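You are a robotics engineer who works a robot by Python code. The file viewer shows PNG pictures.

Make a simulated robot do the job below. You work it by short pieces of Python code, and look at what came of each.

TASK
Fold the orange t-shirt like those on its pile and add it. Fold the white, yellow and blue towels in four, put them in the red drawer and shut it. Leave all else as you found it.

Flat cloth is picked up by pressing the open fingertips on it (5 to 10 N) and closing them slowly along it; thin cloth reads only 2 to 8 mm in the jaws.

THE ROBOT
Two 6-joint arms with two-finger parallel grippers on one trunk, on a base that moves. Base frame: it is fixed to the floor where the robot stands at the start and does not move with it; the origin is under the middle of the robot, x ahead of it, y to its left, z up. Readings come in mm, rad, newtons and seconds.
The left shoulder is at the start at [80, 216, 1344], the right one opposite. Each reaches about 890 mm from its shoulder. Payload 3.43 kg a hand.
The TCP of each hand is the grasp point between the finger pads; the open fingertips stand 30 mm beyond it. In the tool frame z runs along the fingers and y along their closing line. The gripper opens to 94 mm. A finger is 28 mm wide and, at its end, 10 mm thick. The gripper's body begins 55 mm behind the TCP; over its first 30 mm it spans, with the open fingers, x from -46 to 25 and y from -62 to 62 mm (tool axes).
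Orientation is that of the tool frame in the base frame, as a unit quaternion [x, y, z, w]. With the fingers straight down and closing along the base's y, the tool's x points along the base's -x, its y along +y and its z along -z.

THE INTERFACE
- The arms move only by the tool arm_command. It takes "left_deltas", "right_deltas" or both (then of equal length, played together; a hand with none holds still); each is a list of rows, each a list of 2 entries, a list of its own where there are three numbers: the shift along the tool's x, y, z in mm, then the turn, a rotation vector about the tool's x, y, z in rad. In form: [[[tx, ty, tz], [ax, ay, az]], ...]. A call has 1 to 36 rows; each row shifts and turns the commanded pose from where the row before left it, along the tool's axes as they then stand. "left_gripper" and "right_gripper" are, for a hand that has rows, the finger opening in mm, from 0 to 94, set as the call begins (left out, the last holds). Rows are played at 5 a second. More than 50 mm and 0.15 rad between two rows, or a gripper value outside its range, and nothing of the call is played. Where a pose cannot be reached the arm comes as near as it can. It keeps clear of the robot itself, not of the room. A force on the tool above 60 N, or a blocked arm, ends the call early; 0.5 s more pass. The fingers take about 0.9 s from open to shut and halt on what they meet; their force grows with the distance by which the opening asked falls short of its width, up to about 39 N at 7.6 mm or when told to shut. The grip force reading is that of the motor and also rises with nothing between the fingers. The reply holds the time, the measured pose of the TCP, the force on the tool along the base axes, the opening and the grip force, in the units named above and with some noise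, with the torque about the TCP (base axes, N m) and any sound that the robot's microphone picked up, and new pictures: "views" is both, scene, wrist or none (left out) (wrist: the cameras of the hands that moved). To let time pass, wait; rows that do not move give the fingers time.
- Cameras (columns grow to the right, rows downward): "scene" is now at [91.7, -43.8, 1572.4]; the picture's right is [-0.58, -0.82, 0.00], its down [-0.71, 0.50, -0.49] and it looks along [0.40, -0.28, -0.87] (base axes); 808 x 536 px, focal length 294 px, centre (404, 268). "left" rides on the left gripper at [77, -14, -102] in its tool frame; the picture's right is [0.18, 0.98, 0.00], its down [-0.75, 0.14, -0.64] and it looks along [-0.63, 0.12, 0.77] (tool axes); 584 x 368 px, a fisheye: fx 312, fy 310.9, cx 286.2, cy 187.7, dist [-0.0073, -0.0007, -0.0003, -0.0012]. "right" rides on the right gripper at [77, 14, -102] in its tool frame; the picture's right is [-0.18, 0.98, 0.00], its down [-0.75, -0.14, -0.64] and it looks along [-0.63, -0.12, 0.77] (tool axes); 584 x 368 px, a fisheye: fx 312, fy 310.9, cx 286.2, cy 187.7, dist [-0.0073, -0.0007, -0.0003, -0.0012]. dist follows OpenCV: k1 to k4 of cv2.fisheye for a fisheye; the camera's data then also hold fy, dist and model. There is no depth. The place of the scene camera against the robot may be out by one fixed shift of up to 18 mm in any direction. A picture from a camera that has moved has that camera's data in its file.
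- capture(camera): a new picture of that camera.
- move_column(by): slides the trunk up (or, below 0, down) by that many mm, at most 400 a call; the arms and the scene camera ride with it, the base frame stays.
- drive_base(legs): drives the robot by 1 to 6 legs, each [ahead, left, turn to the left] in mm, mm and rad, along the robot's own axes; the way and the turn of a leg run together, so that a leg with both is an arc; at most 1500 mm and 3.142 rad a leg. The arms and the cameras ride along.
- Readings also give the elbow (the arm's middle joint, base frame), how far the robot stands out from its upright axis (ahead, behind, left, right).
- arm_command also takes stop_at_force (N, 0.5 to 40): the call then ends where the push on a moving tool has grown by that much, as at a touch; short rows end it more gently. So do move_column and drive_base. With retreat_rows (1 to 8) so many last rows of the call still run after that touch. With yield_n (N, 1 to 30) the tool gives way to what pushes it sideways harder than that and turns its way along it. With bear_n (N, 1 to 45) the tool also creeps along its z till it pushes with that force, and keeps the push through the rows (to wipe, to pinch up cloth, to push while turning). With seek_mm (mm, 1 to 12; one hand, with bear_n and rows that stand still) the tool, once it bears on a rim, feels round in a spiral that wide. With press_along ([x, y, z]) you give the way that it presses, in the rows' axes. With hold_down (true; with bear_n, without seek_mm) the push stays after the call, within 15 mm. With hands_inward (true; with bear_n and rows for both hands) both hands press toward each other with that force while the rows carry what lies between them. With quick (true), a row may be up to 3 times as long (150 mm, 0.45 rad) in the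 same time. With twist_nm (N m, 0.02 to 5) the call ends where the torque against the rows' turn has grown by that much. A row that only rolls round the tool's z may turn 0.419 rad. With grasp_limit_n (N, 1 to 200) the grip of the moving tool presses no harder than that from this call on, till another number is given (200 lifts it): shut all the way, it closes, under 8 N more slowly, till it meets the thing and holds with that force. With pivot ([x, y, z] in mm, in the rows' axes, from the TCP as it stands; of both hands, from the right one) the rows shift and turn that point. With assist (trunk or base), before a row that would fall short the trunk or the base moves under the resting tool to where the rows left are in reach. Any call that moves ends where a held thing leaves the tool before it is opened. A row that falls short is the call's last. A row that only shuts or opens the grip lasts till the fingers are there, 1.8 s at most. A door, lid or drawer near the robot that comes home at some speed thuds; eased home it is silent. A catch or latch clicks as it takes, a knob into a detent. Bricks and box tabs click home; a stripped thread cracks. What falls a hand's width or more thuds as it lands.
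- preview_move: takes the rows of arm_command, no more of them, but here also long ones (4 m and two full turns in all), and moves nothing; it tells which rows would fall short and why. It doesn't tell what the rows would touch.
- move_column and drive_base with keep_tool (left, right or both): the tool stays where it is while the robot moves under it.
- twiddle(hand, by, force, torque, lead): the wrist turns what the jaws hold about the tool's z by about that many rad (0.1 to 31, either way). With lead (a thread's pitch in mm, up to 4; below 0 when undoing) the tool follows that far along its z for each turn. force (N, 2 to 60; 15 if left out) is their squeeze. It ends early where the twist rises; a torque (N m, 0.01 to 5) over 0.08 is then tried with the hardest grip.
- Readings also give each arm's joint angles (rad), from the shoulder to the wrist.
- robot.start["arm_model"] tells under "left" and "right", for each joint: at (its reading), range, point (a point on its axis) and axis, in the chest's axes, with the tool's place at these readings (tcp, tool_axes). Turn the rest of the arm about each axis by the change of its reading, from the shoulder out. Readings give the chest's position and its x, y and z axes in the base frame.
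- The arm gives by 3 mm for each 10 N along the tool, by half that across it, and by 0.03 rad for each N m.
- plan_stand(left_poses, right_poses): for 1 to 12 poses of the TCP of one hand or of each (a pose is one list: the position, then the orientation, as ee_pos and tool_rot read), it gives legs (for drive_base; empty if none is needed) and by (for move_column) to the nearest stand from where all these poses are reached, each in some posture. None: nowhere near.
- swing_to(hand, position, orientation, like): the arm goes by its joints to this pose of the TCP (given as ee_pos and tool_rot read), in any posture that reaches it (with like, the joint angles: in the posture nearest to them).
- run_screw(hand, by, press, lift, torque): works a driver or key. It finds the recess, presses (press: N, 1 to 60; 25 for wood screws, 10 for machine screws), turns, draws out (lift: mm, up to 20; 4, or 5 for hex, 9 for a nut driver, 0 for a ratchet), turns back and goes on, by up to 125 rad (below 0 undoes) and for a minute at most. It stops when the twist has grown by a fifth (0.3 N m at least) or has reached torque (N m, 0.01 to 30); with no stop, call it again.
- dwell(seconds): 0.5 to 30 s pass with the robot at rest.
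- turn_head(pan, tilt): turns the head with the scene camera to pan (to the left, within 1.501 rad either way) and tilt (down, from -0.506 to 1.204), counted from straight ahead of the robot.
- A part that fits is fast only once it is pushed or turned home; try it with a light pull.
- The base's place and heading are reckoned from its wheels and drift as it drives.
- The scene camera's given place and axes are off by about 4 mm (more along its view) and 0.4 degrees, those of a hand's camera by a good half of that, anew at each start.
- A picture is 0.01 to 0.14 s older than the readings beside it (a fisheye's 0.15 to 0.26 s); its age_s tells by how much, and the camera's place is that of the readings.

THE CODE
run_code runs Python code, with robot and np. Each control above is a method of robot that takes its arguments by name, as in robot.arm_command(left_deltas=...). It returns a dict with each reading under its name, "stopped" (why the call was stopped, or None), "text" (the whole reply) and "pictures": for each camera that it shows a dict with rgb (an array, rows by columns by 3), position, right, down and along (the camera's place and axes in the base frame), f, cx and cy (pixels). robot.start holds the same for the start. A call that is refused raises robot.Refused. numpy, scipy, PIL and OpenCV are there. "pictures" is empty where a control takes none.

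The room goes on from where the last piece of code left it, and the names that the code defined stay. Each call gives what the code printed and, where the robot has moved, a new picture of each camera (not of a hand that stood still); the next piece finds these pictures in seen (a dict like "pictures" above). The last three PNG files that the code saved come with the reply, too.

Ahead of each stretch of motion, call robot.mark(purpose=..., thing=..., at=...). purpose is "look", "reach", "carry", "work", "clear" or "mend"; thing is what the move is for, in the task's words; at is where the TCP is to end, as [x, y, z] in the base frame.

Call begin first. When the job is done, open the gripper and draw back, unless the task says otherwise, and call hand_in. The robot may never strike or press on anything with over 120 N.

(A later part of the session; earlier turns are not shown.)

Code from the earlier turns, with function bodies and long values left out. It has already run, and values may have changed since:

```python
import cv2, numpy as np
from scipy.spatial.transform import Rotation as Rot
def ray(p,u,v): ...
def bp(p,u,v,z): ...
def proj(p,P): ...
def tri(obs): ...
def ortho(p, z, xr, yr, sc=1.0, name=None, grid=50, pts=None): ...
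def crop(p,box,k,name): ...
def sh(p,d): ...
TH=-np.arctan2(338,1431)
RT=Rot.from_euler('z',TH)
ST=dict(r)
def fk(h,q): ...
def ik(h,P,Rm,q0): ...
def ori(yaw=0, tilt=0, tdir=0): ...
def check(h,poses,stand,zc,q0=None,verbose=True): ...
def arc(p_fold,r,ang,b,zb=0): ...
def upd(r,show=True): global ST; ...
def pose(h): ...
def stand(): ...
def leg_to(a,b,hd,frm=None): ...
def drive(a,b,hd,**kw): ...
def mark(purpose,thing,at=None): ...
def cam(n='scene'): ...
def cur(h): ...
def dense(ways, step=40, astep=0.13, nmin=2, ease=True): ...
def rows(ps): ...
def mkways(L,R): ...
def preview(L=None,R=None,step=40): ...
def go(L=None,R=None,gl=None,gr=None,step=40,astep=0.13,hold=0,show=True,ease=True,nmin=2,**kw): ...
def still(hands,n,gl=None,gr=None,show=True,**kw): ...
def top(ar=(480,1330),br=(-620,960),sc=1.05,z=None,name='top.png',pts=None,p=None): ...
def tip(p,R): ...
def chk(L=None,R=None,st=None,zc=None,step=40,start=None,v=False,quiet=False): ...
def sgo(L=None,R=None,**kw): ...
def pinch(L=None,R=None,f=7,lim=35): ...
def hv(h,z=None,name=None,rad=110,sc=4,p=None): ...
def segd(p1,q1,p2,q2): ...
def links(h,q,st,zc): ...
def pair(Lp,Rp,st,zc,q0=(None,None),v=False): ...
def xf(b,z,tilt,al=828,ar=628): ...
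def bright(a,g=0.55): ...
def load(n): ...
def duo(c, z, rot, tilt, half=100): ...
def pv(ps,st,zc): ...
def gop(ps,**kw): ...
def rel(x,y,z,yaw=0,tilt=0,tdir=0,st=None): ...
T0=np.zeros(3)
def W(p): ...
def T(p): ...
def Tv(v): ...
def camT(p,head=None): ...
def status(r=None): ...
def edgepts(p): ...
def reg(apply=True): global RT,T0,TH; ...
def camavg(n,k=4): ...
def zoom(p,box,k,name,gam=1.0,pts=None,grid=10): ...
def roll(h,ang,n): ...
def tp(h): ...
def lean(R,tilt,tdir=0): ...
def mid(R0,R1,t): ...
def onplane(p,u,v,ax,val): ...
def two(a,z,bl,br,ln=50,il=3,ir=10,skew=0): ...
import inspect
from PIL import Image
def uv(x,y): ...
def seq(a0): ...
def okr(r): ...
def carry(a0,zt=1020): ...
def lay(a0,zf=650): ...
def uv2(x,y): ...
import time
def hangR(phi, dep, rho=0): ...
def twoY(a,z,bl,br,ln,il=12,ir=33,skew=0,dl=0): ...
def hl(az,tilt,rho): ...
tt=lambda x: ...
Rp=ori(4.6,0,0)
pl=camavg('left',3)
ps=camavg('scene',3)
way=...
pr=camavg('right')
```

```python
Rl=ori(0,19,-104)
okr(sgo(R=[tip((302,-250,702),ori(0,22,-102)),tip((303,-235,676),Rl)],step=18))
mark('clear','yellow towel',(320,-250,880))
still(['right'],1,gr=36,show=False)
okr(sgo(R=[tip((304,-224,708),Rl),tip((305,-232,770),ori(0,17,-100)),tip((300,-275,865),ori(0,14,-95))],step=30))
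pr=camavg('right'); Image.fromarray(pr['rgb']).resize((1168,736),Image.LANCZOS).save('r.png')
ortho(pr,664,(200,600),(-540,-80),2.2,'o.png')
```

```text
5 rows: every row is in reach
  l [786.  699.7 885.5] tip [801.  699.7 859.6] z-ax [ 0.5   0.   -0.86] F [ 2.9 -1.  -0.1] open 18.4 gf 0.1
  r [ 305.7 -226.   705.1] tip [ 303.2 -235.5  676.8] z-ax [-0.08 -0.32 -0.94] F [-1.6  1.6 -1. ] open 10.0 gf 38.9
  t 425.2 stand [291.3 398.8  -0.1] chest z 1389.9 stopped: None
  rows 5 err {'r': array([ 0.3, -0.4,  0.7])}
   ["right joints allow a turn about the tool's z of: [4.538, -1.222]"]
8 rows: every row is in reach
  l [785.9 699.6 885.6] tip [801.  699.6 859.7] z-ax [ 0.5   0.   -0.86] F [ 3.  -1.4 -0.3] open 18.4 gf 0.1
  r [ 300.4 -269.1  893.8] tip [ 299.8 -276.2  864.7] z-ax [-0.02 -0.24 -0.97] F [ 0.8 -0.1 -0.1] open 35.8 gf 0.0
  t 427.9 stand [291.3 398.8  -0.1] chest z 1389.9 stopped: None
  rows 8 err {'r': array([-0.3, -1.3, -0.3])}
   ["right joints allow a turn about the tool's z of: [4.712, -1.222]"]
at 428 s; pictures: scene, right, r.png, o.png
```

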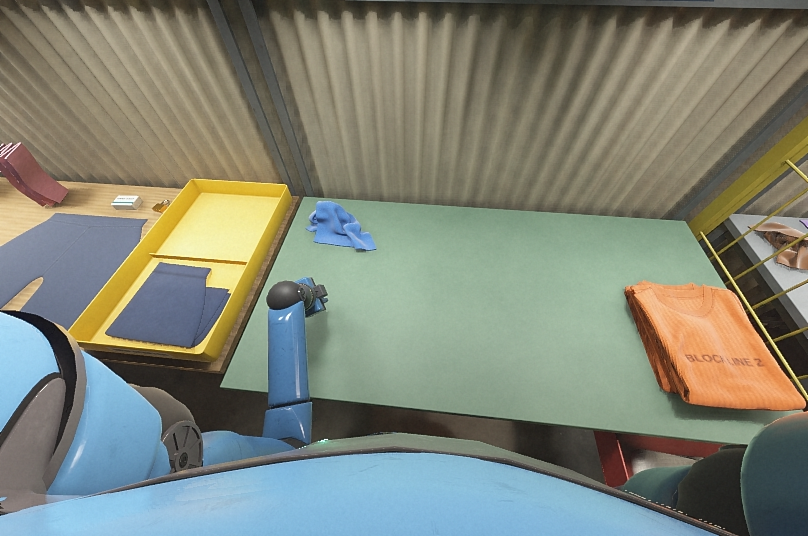

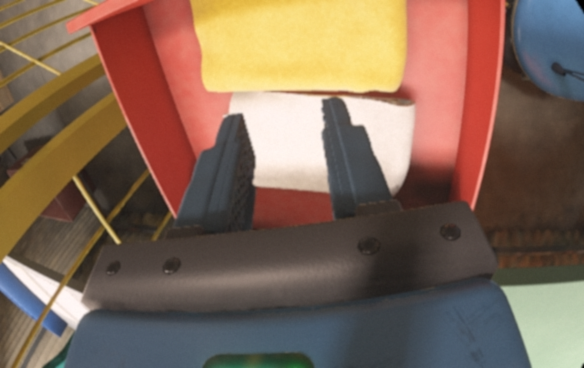

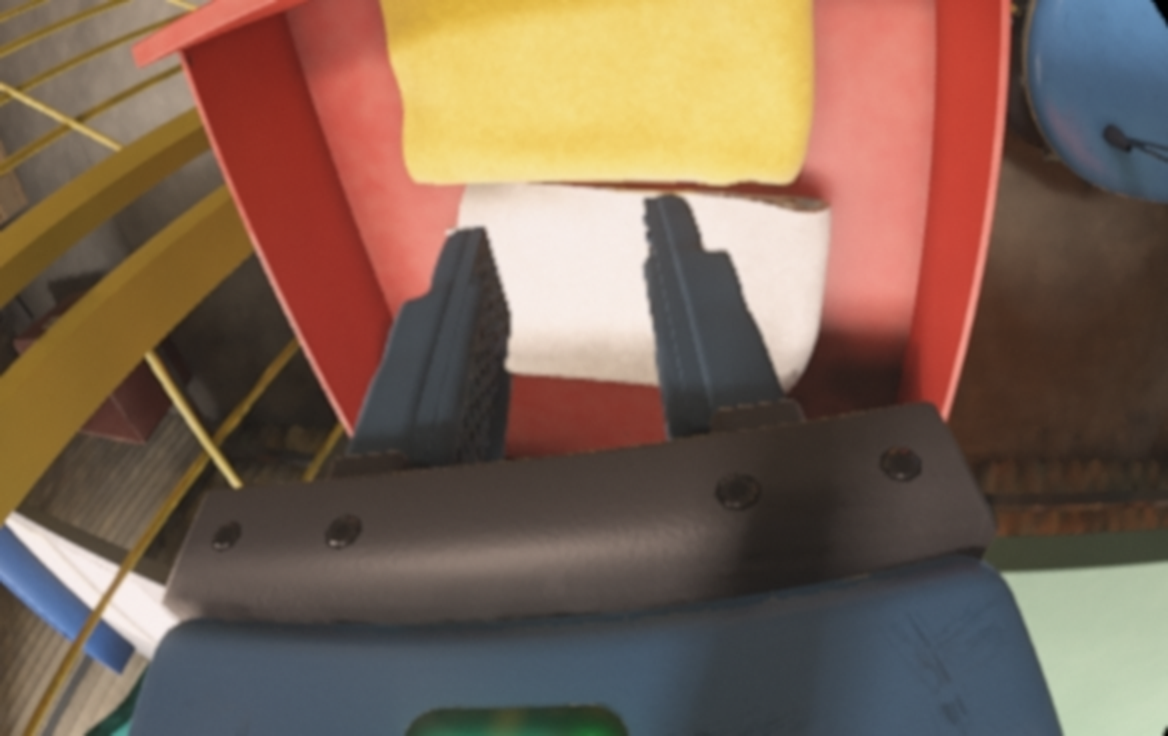

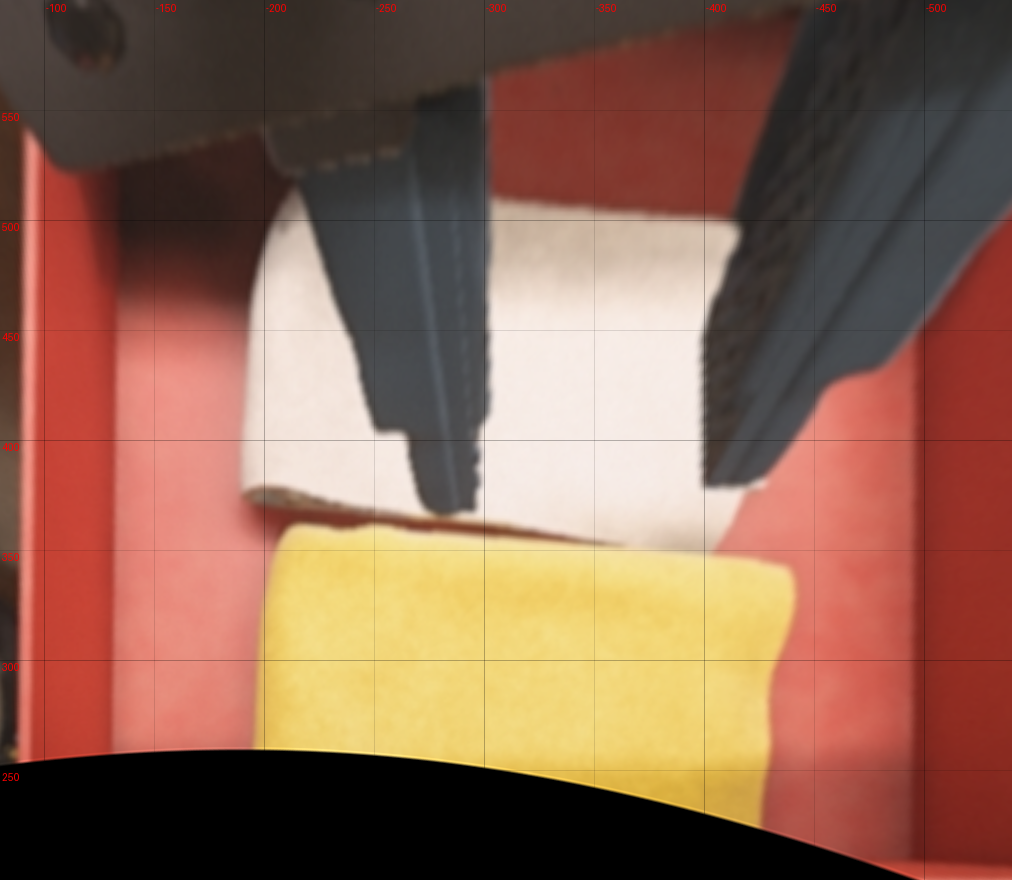

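```python
ps=camavg('scene',6); pl=camavg('left',6)
zoom(pl,(350,80,530,215),6,'lz.png',gam=1.5)
ortho(ps,808,(980,1300),(550,920),3,'o.png',grid=25)
st2=(291.3,398.8,-30)
Rb=lean(ori(-135,0,0),7,45)
for zc in (1290,1310):
    check('left',[tip((1040,755,890),lean(ori(-135,0,0),12,30)),tip((1078,780,806),Rb)],st2,zc,q0=ST['left_joint angles'])
```

```text
l [1034.6  751.9  919.3] err 0 [ 0.86  0.67  1.3  -0.04 -1.77 -2.7 ] elbow [ 708.  629. 1029.]
l [1075.4  777.4  835.8] err 0 [ 0.87  0.94  0.54 -0.05 -1.36 -2.7 ] elbow [ 764.  653. 1106.]
l [1034.6  751.9  919.3] err 0 [ 0.86  0.65  1.27 -0.04 -1.72 -2.7 ] elbow [ 704.  628. 1045.]
l [1075.4  777.4  835.8] err 0 [ 0.87  1.01  0.32 -0.06 -1.22 -2.69] elbow [ 776.  657. 1150.]
at 428 s; pictures: lz.png, o.png
```

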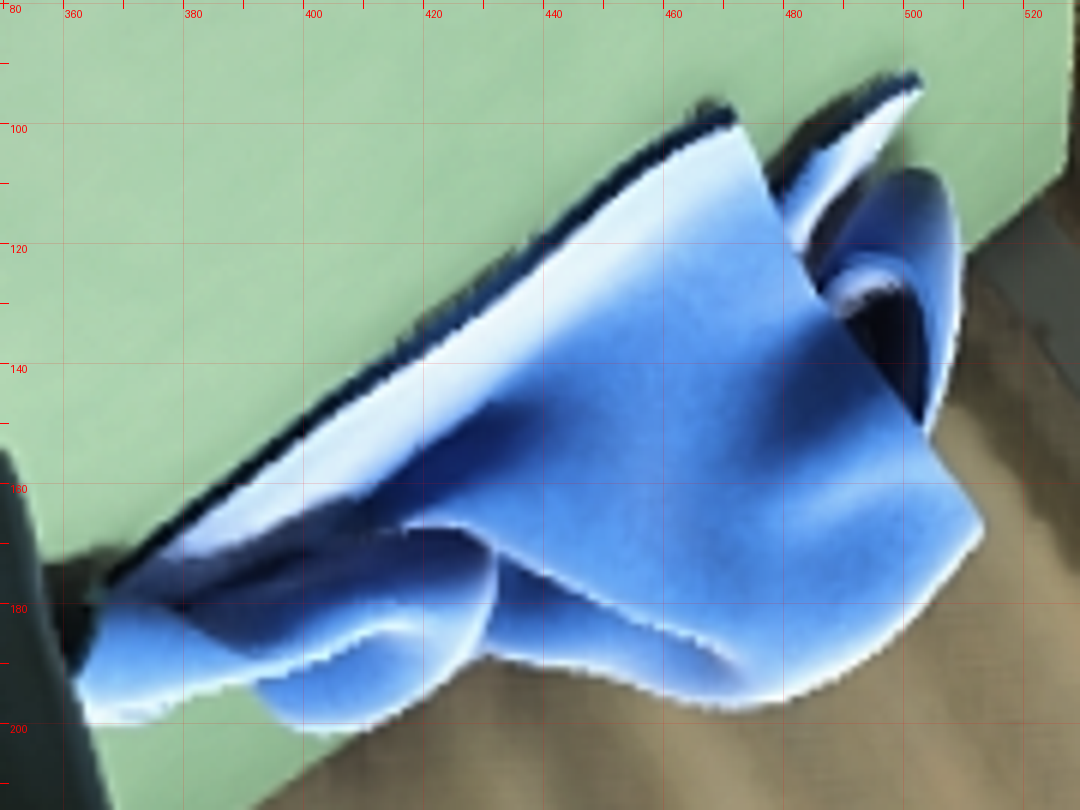

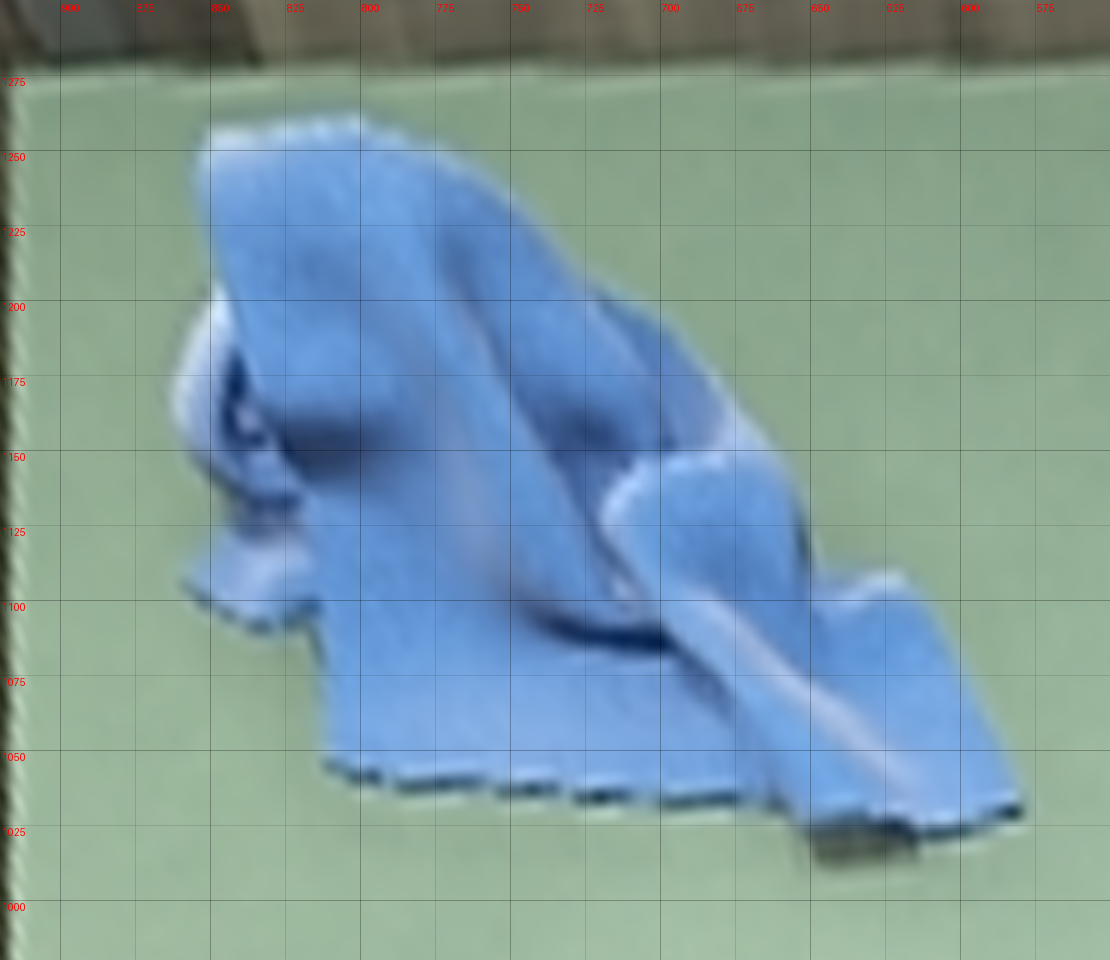

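```python
mark('reach','blue towel',(1074,776,836))
drive(291.3,398.8,-30)
reg()
st=stand(); print(st)
Rb0=lean(ori(-143,0,0),12,25)
Rl0=pose('left')[1]; t0=tp('left'); t1=np.array([1045,762,985.])
Lw=[tip(t0+(t1-t0)*k+[0,0,25*np.sin(np.pi*k)],mid(Rl0,Rb0,k)) for k in (.25,.5,.75,1)]
Rw_=[rel(130,-670,950,3,20,-70),rel(360,-600,1030,20,30,-10),rel(500,-430,1080,48,52,42),rel(520,-290,1095,72,74,72)]
chk(Lw,Rw_,step=45); pr_=preview(Lw,Rw_,step=45)
```

```text
l [871.  422.  885.3] tip [884.2 414.7 859.3] z-ax [ 0.44 -0.24 -0.87] F [ 2.9 -1.5 -0.3] open 18.4 gf 0.0
  r [ -22.2 -191.   893.6] tip [ -26.2 -196.9  864.5] z-ax [-0.13 -0.2  -0.97] F [ 0.4 -0.4 -0.3] open 35.8 gf 0.0
  t 429.8 stand [286.6 398.5 -28.8] chest z 1389.9 stopped: None
reg 107 shift [-0.2 -3.8] deg -0.92 resid {(1, -562): -3.3, (1, 920): 6.6, (0, 528): 1.5, (0, 1288): -1.0}
[286.4 402.9 -29.7]
l maxerr 0 bad [] / 20 qmin [ 0.27 -0.07  1.24 -0.02 -1.83 -2.84] qmax [ 0.86  0.7   1.89  0.19 -1.29 -1.32] elbow zmin 1026
r maxerr 0 bad [] / 20 qmin [ 0.66  0.15  1.62  0.02 -2.   -1.72] qmax [ 1.72  0.38  2.02  1.44 -1.62 -1.15] elbow zmin 1037
20 rows: every row is in reach
at 430 s; pictures: scene, right, left
```

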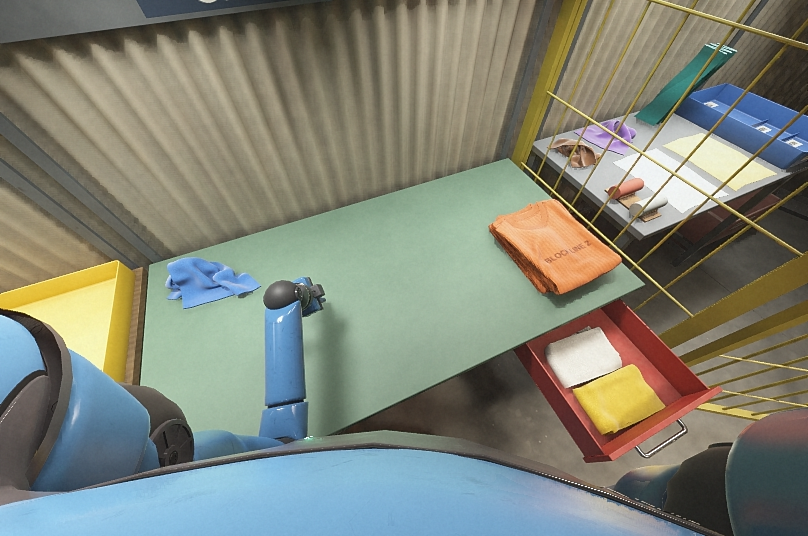

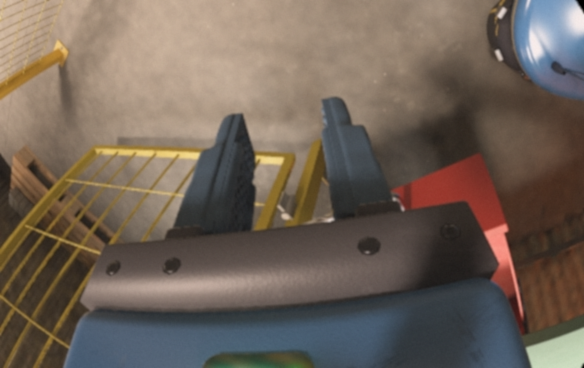

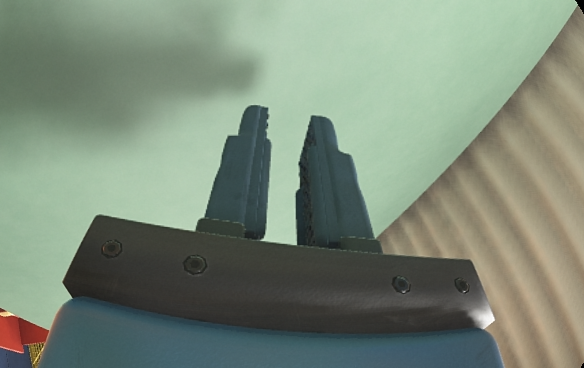

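```python
pdw=camavg('scene',8); zoom(pdw,(520,305,700,460),7,'z.png',gam=1.3)
okr(go(Lw,Rw_,gl=44,gr=56,step=45))
upd(robot.move_column(by=-108))
pl=camavg('left',4); hv('left',z=808,p=pl,name='lo.png',rad=100)
ps=camavg('scene',3); ortho(ps,808,(980,1300),(550,920),2.5,'o.png',grid=25)
```

```text
l [1039.5  760.  1015.1] tip [1045.2  762.5  985.7] z-ax [ 0.19  0.08 -0.98] F [ 1.4 -1.6 -4.2] open 44.2 gf 0.0
  r [ 572.7 -125.4 1102.5] tip [ 594.  -106.  1094.3] z-ax [ 0.71  0.65 -0.27] F [-4.1 -4.3 -1. ] open 56.0 gf 0.0
  t 434.3 stand [286.4 402.9 -29.7] chest z 1389.9 stopped: None
  rows 20 err {'l': array([0.2, 0.6, 0.8]), 'r': array([-0.2,  0.8, -0.8])}
   ["left joints allow a turn about the tool's z of: [0.0, -5.76]", "right joints allow a turn about the tool's z of: [4.189, -1.745]"]
  l [1038.8  760.   907.1] tip [1044.5  762.6  877.7] z-ax [ 0.19  0.09 -0.98] F [ 2.7 -0.9 -1. ] open 44.2 gf 0.0
  r [ 572.9 -125.7  995.3] tip [ 594.2 -106.3  987. ] z-ax [ 0.71  0.65 -0.28] F [-1.7 -2.3  0.8] open 56.0 gf 0.0
  t 436.1 stand [286.4 402.9 -29.7] chest z 1282.4 stopped: None
at 436 s; pictures: scene, right, left, z.png, lo.png, o.png
```

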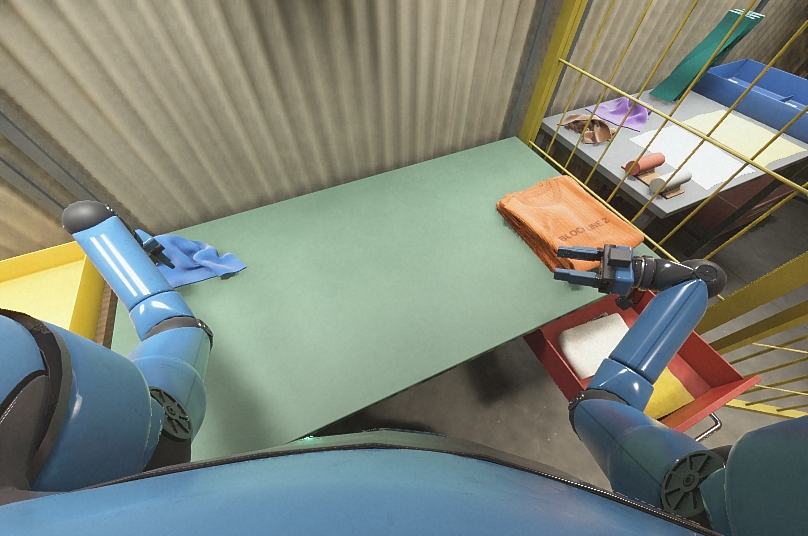

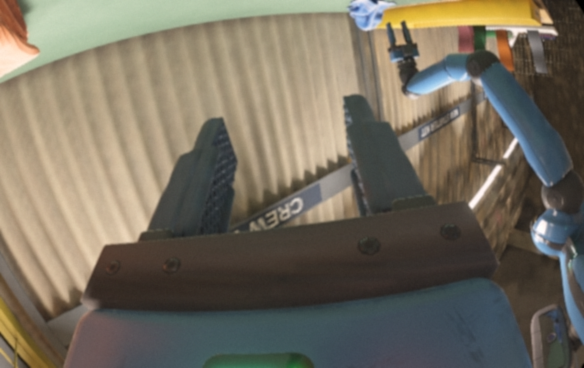

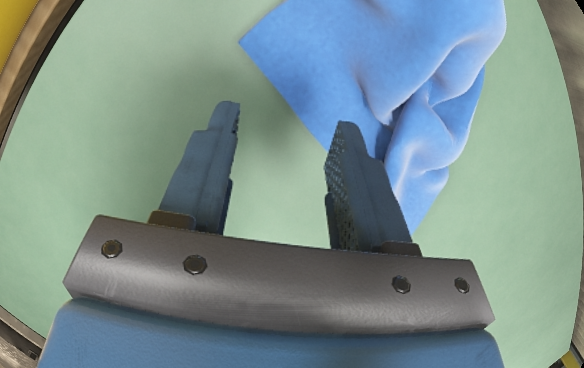

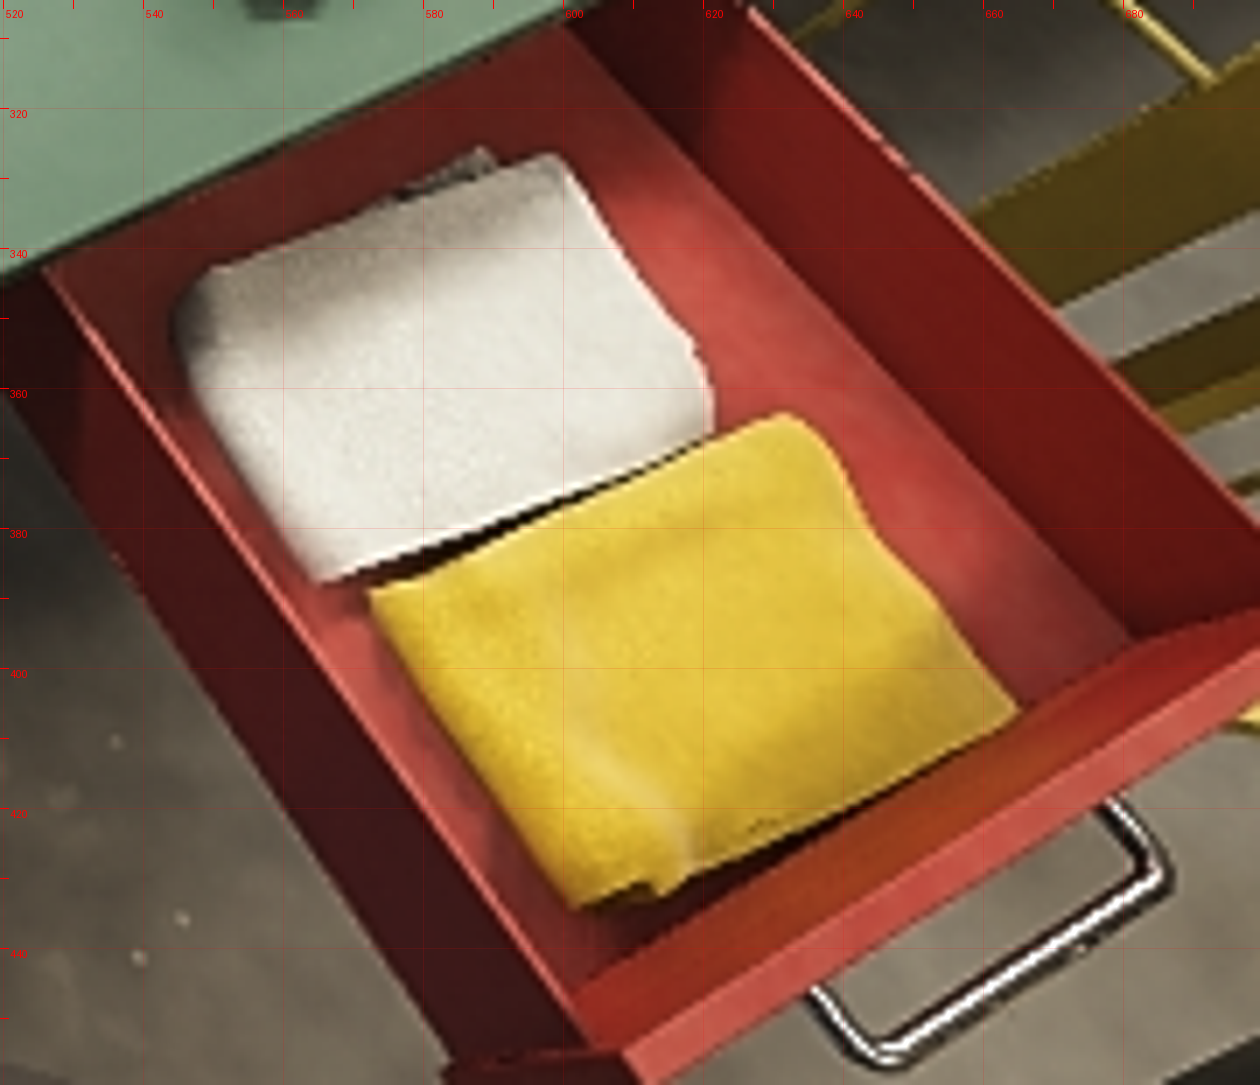

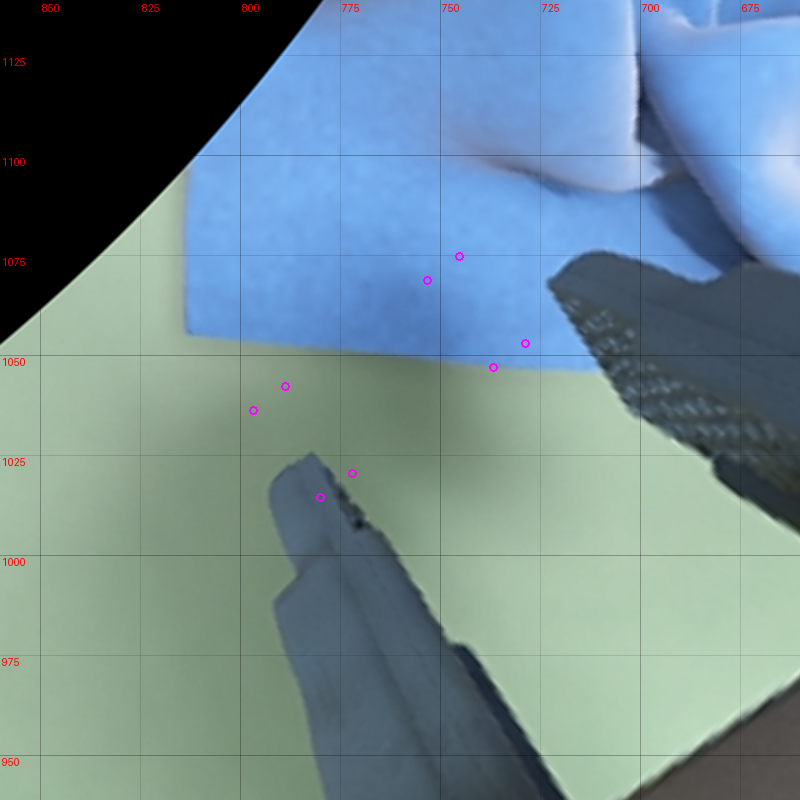

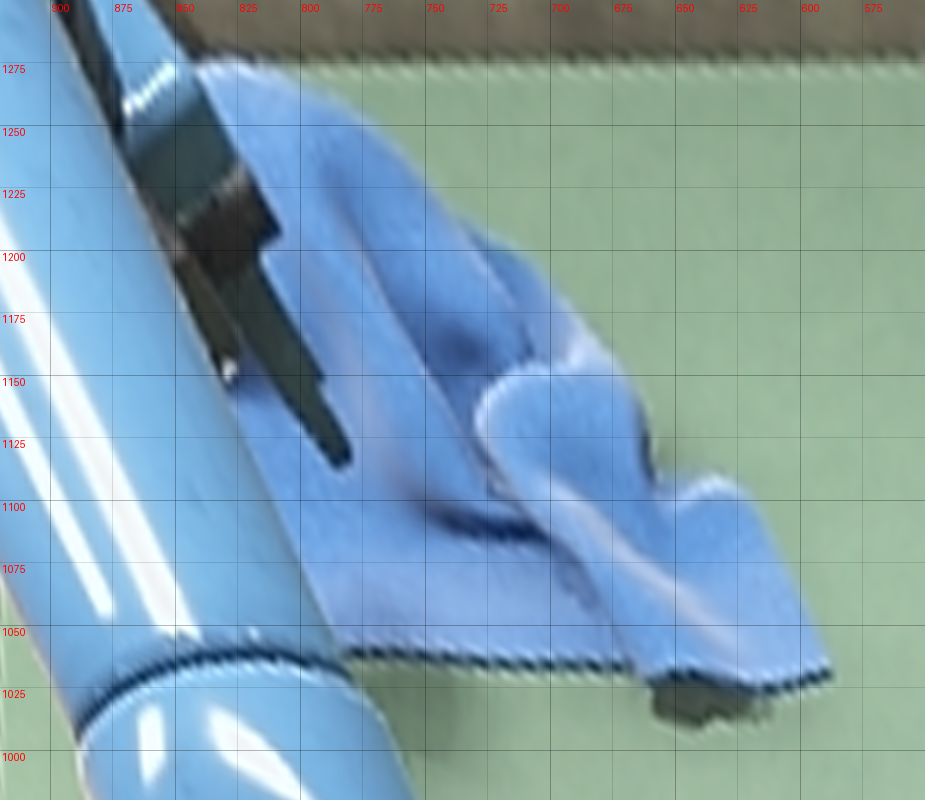

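```python
Rb=lean(ori(-143,0,0),5,37)
way=[tip((1076,777,845),lean(ori(-143,0,0),7,33)),tip((1082,779,812),Rb)]
chk(L=way); pr_=preview(L=way)
assert 'every row' in pr_['text']
pinch(L=way,f=6,lim=30)
pl=cam('left'); zoom(pl,(120,0,480,230),3.3,'lz.png',gam=1.2)
```

```text
l maxerr 0 bad [] / 4 qmin [ 0.86  0.7   0.34 -0.03 -1.73 -2.84] qmax [ 0.86  1.06  1.24 -0.02 -1.32 -2.83] elbow zmin 1028
4 rows: every row is in reach
  l [1080.6  777.7  834.4] tip [1082.8  779.3  804.5] z-ax [ 0.07  0.05 -1.  ] F [-1.2 -1.   4.7] open 4.8 gf 34.1
  r [ 572.5 -125.9  994.7] tip [ 593.9 -106.5  986.5] z-ax [ 0.71  0.65 -0.27] F [-1.4 -2.2  0.3] open 56.0 gf 0.2
  t 440.4 stand [286.4 402.9 -29.7] chest z 1282.3 stopped: None
   ['left hand out of reach, approached as far as the arm can: row 2 (row 2: the arm is stretched; short by 0.0 mm and 0.0 rad)', "left joints allow a turn about the tool's z of: [0.0, -0.175]"]
  pressed at {'left': 835.9}
at 440 s; pictures: scene, left, lz.png
```

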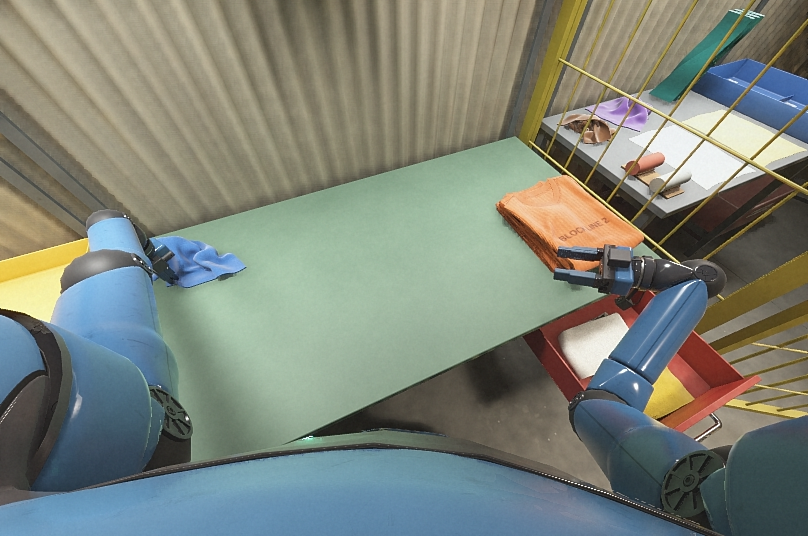

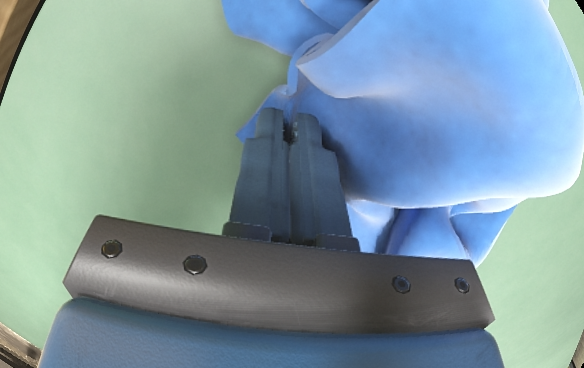

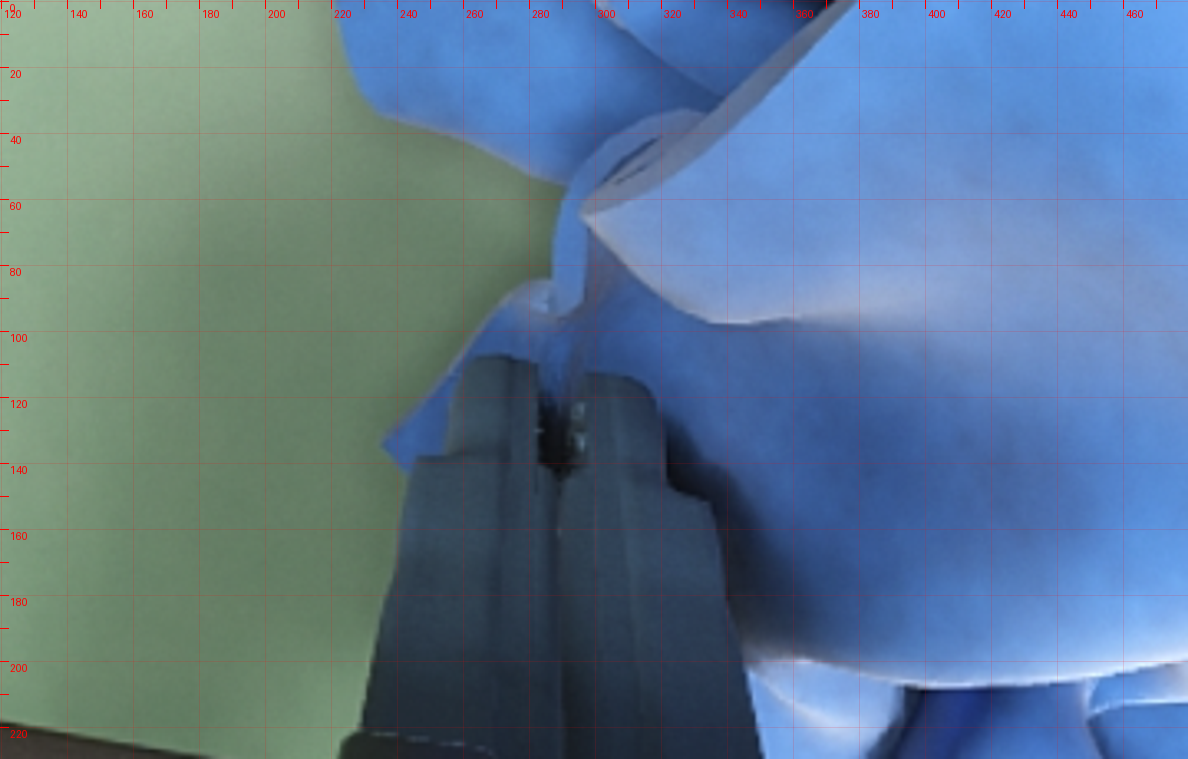

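```python
TRUE=(TH,RT,T0.copy())
c_=np.array([*stand()[:2],0]); ang=np.radians(stand()[2])
RTv=RT*Rot.from_euler('z',ang); VIRT=(TH+ang,RTv,RT.apply(c_)+T0-RTv.apply(c_))
def frame(f):
    global TH,RT,T0
    TH,RT,T0=f[0],f[1],np.array(f[2],float)
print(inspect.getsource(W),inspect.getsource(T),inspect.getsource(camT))
frame(VIRT); print(stand()); status()
t0=tp('left'); Rl0=pose('left')[1]
Lw=[tip(t0+[-3,-22,85],lean(ori(-108,0,0),14,58)),tip((815,960,1040),lean(ori(-100,0,0),40,36)),tip((858,730,1235),lean(ori(-98,0,0),64,4)),tip((885,490,1378),hangR(-22,15,0))]
Rr0=pose('right')[1]; r0=tp('right'); r1=np.array([850,290,990.]); Rpre=ori(86,84,86)
Rw_=[tip(r0+(r1-r0)*k,mid(Rr0,Rpre,k)) for k in (.1,.35,.7,1)]
chk(Lw,Rw_); preview(Lw,Rw_); pair(Lw,Rw_,stand(),1282,q0=(ST['left_joint angles'],ST['right_joint angles']),v=True)
```

```text
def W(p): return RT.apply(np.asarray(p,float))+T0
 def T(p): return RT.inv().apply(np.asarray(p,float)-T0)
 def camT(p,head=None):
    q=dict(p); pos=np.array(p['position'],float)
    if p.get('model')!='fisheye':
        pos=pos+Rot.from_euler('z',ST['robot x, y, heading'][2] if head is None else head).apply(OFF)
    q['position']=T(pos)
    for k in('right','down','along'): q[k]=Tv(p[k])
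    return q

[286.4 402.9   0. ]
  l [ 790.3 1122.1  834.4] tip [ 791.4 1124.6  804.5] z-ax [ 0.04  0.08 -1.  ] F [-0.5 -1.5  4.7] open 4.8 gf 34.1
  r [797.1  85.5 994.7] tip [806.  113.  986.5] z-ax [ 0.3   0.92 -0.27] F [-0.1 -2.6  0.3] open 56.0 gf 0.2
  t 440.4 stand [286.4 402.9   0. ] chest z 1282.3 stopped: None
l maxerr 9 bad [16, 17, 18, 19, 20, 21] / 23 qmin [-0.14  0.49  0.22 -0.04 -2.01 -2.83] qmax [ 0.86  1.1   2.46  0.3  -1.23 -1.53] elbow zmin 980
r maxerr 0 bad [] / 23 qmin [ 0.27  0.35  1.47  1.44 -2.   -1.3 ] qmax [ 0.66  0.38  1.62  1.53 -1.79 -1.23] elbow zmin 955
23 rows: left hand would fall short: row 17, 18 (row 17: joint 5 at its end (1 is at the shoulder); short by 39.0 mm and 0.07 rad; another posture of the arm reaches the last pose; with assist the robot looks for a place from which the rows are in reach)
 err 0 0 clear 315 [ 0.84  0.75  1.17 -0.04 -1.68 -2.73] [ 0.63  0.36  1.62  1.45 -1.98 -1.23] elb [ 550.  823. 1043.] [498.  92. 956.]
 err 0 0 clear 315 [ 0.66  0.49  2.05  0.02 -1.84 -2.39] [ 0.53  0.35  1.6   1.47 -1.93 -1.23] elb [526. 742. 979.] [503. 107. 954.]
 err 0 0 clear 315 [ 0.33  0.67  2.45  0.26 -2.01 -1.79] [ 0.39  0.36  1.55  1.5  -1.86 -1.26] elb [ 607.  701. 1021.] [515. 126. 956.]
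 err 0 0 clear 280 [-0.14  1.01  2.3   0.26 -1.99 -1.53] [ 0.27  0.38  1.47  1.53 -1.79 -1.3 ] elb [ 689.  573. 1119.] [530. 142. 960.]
at 440 s; pictures: scene
```

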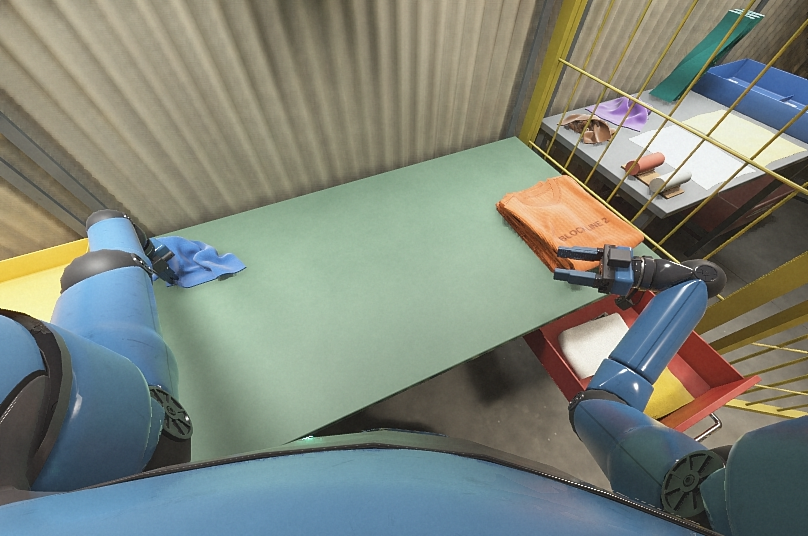

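```python
Lw=[tip(t0+[-3,-22,85],lean(ori(-108,0,0),14,58)),tip((820,960,1040),lean(ori(-100,0,0),43,36)),tip((872,730,1235),lean(ori(-98,0,0),70,4)),tip((892,490,1378),hangR(-22,11,0))]
chk(Lw,Rw_)
mark('work','blue towel',Lw[-1][0])
okr(sgo(Lw,Rw_,step=36))
time.sleep(3)
```

```text
l maxerr 1 bad [] / 23 qmin [-0.13  0.46  0.22 -0.04 -1.93 -2.83] qmax [ 0.86  1.1   2.45  0.27 -1.23 -1.54] elbow zmin 974
r maxerr 0 bad [] / 23 qmin [ 0.27  0.35  1.47  1.44 -2.   -1.3 ] qmax [ 0.66  0.38  1.62  1.53 -1.79 -1.23] elbow zmin 955
25 rows: every row is in reach
  l [ 866.3  501.4 1379.6] tip [ 893.6  490.4 1373.7] z-ax [ 0.91 -0.37 -0.2 ] F [ 3.4 -0.9 -2.2] open 4.2 gf 32.7
  r [847.7 260.2 992.9] tip [849.8 289.9 989.6] z-ax [ 0.07  0.99 -0.11] F [ 0.8 -2.7 -0.6] open 56.0 gf 0.0
  t 445.9 stand [286.4 402.9   0. ] chest z 1282.3 stopped: None
  rows 25 err {'l': array([ 1.6,  0.4, -4.1]), 'r': array([-0.2, -0.1, -0.2])}
   ["left joints allow a turn about the tool's z of: [1.396, -4.538]", "right joints allow a turn about the tool's z of: [4.189, -1.571]"]
at 446 s; pictures: scene, right, left
```

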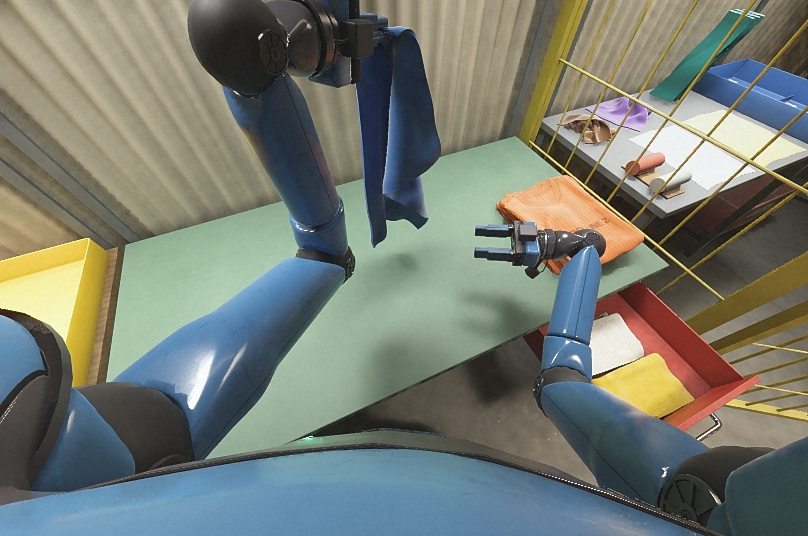

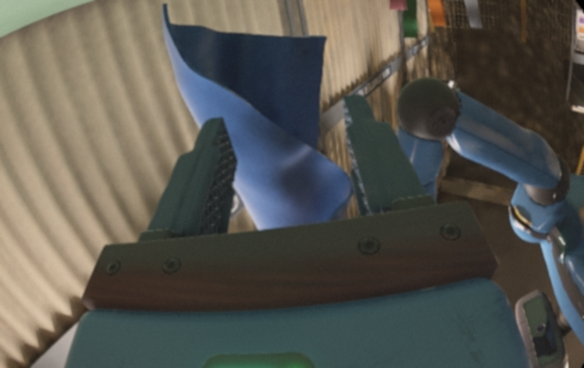

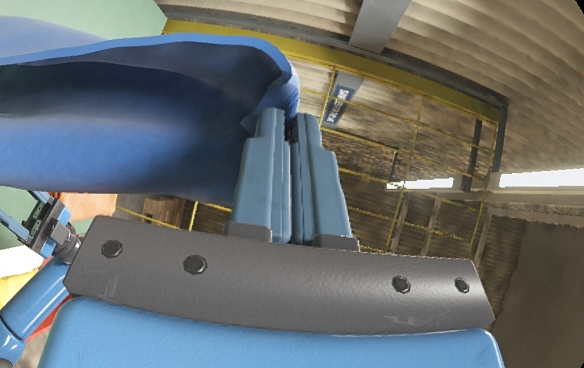

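```python
time.sleep(2.5)
ps=cam(); pl=cam('left'); pr=cam('right')
zoom(ps,(330,0,510,290),4,'z.png',gam=0.8)
zoom(pr,(150,0,430,240),4,'rz.png',gam=0.9)
zoom(pl,(0,40,330,300),3.5,'lz.png',gam=0.8)
```

```text
at 449 s; pictures: z.png, rz.png, lz.png
```

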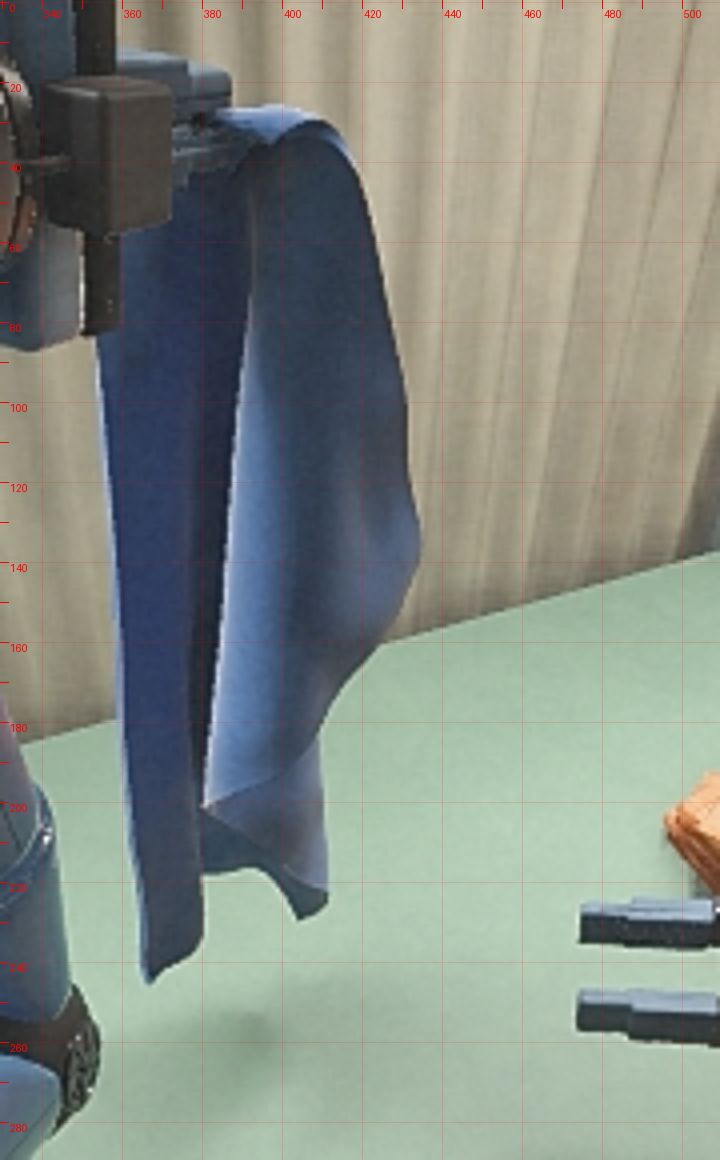

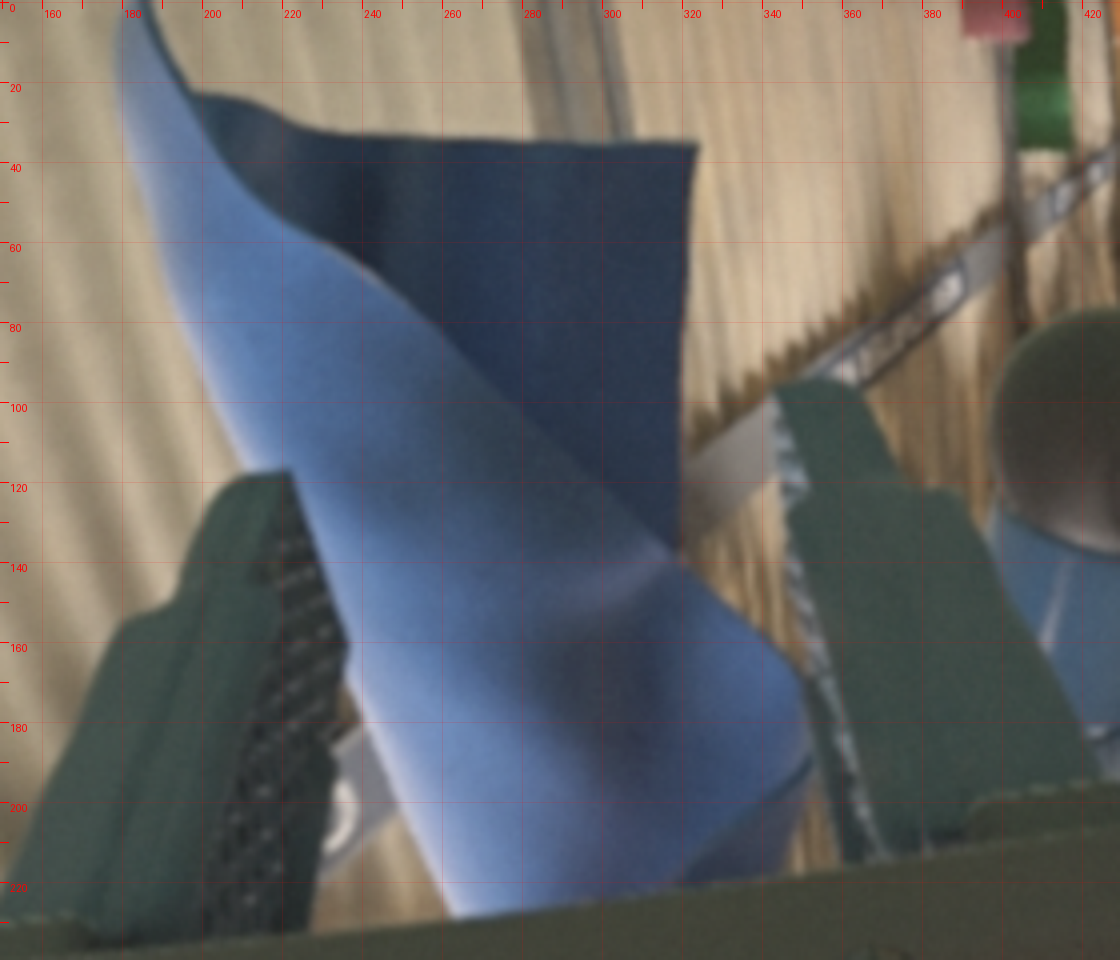

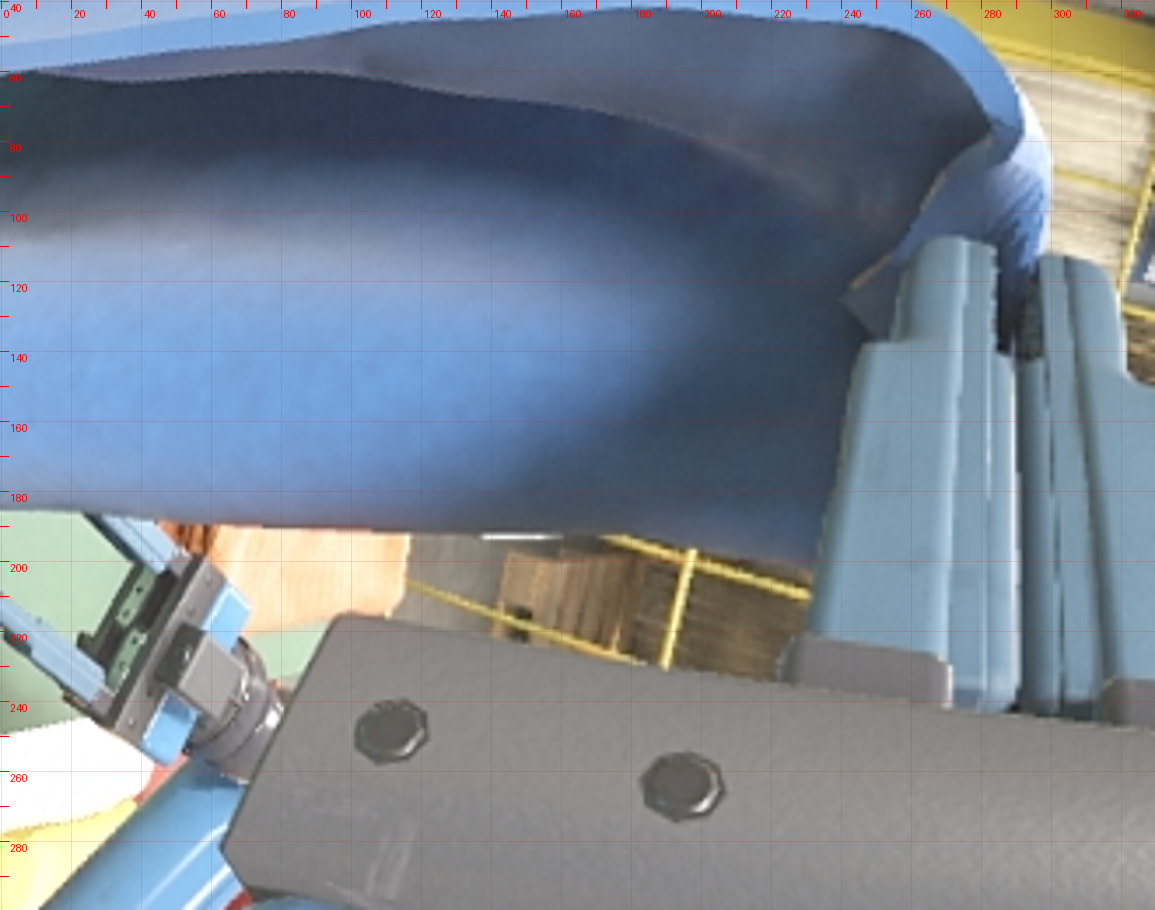

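```python
tl=tp('left')
for n,s_,r_ in [('long nb',(366.3,245.3),(324,35.5)),('bottom',(380,234),(270,34)),('bottom2',(380,234),(255,33)),('edge up',(361,200),(320,100)),('edge up2',(361,200),(319.5,130)),('short nb',(380,201),(352,188)),('short nb2',(380,201),(352,172))]:
    X,e=tri([(ps,*s_),(pr,*r_)]); print(n,X.round(),np.round(e,1),'rel',(X-tl).round(),'dist',round(float(np.linalg.norm(X-tl))))
for i in range(4):
    q=cam('right'); m=q['rgb'][45:50,280:345].astype(float).mean(0); print(280+int(np.argmax(np.diff(m[:,0]))),end=' '); time.sleep(.25)
```

```text
long nb [822. 554. 972.] [0.3 0.3] rel [ -71.   63. -402.] dist 413
bottom [882. 530. 955.] [4.4 4.4] rel [ -12.   39. -419.] dist 421
bottom2 [895. 531. 947.] [9.4 9.4] rel [   2.   40. -427.] dist 428
edge up [ 849.  563. 1071.] [12.8 12.8] rel [ -44.   73. -303.] dist 314
edge up2 [ 843.  554. 1099.] [4.4 4.4] rel [ -50.   63. -275.] dist 287
short nb [ 800.  498. 1153.] [16.1 16.1] rel [ -93.    8. -221.] dist 240
short nb2 [ 804.  504. 1139.] [7.6 7.6] rel [ -90.   14. -235.] dist 252
323 322 323 323
at 454 s; pictures: none, as the robot has not moved
```

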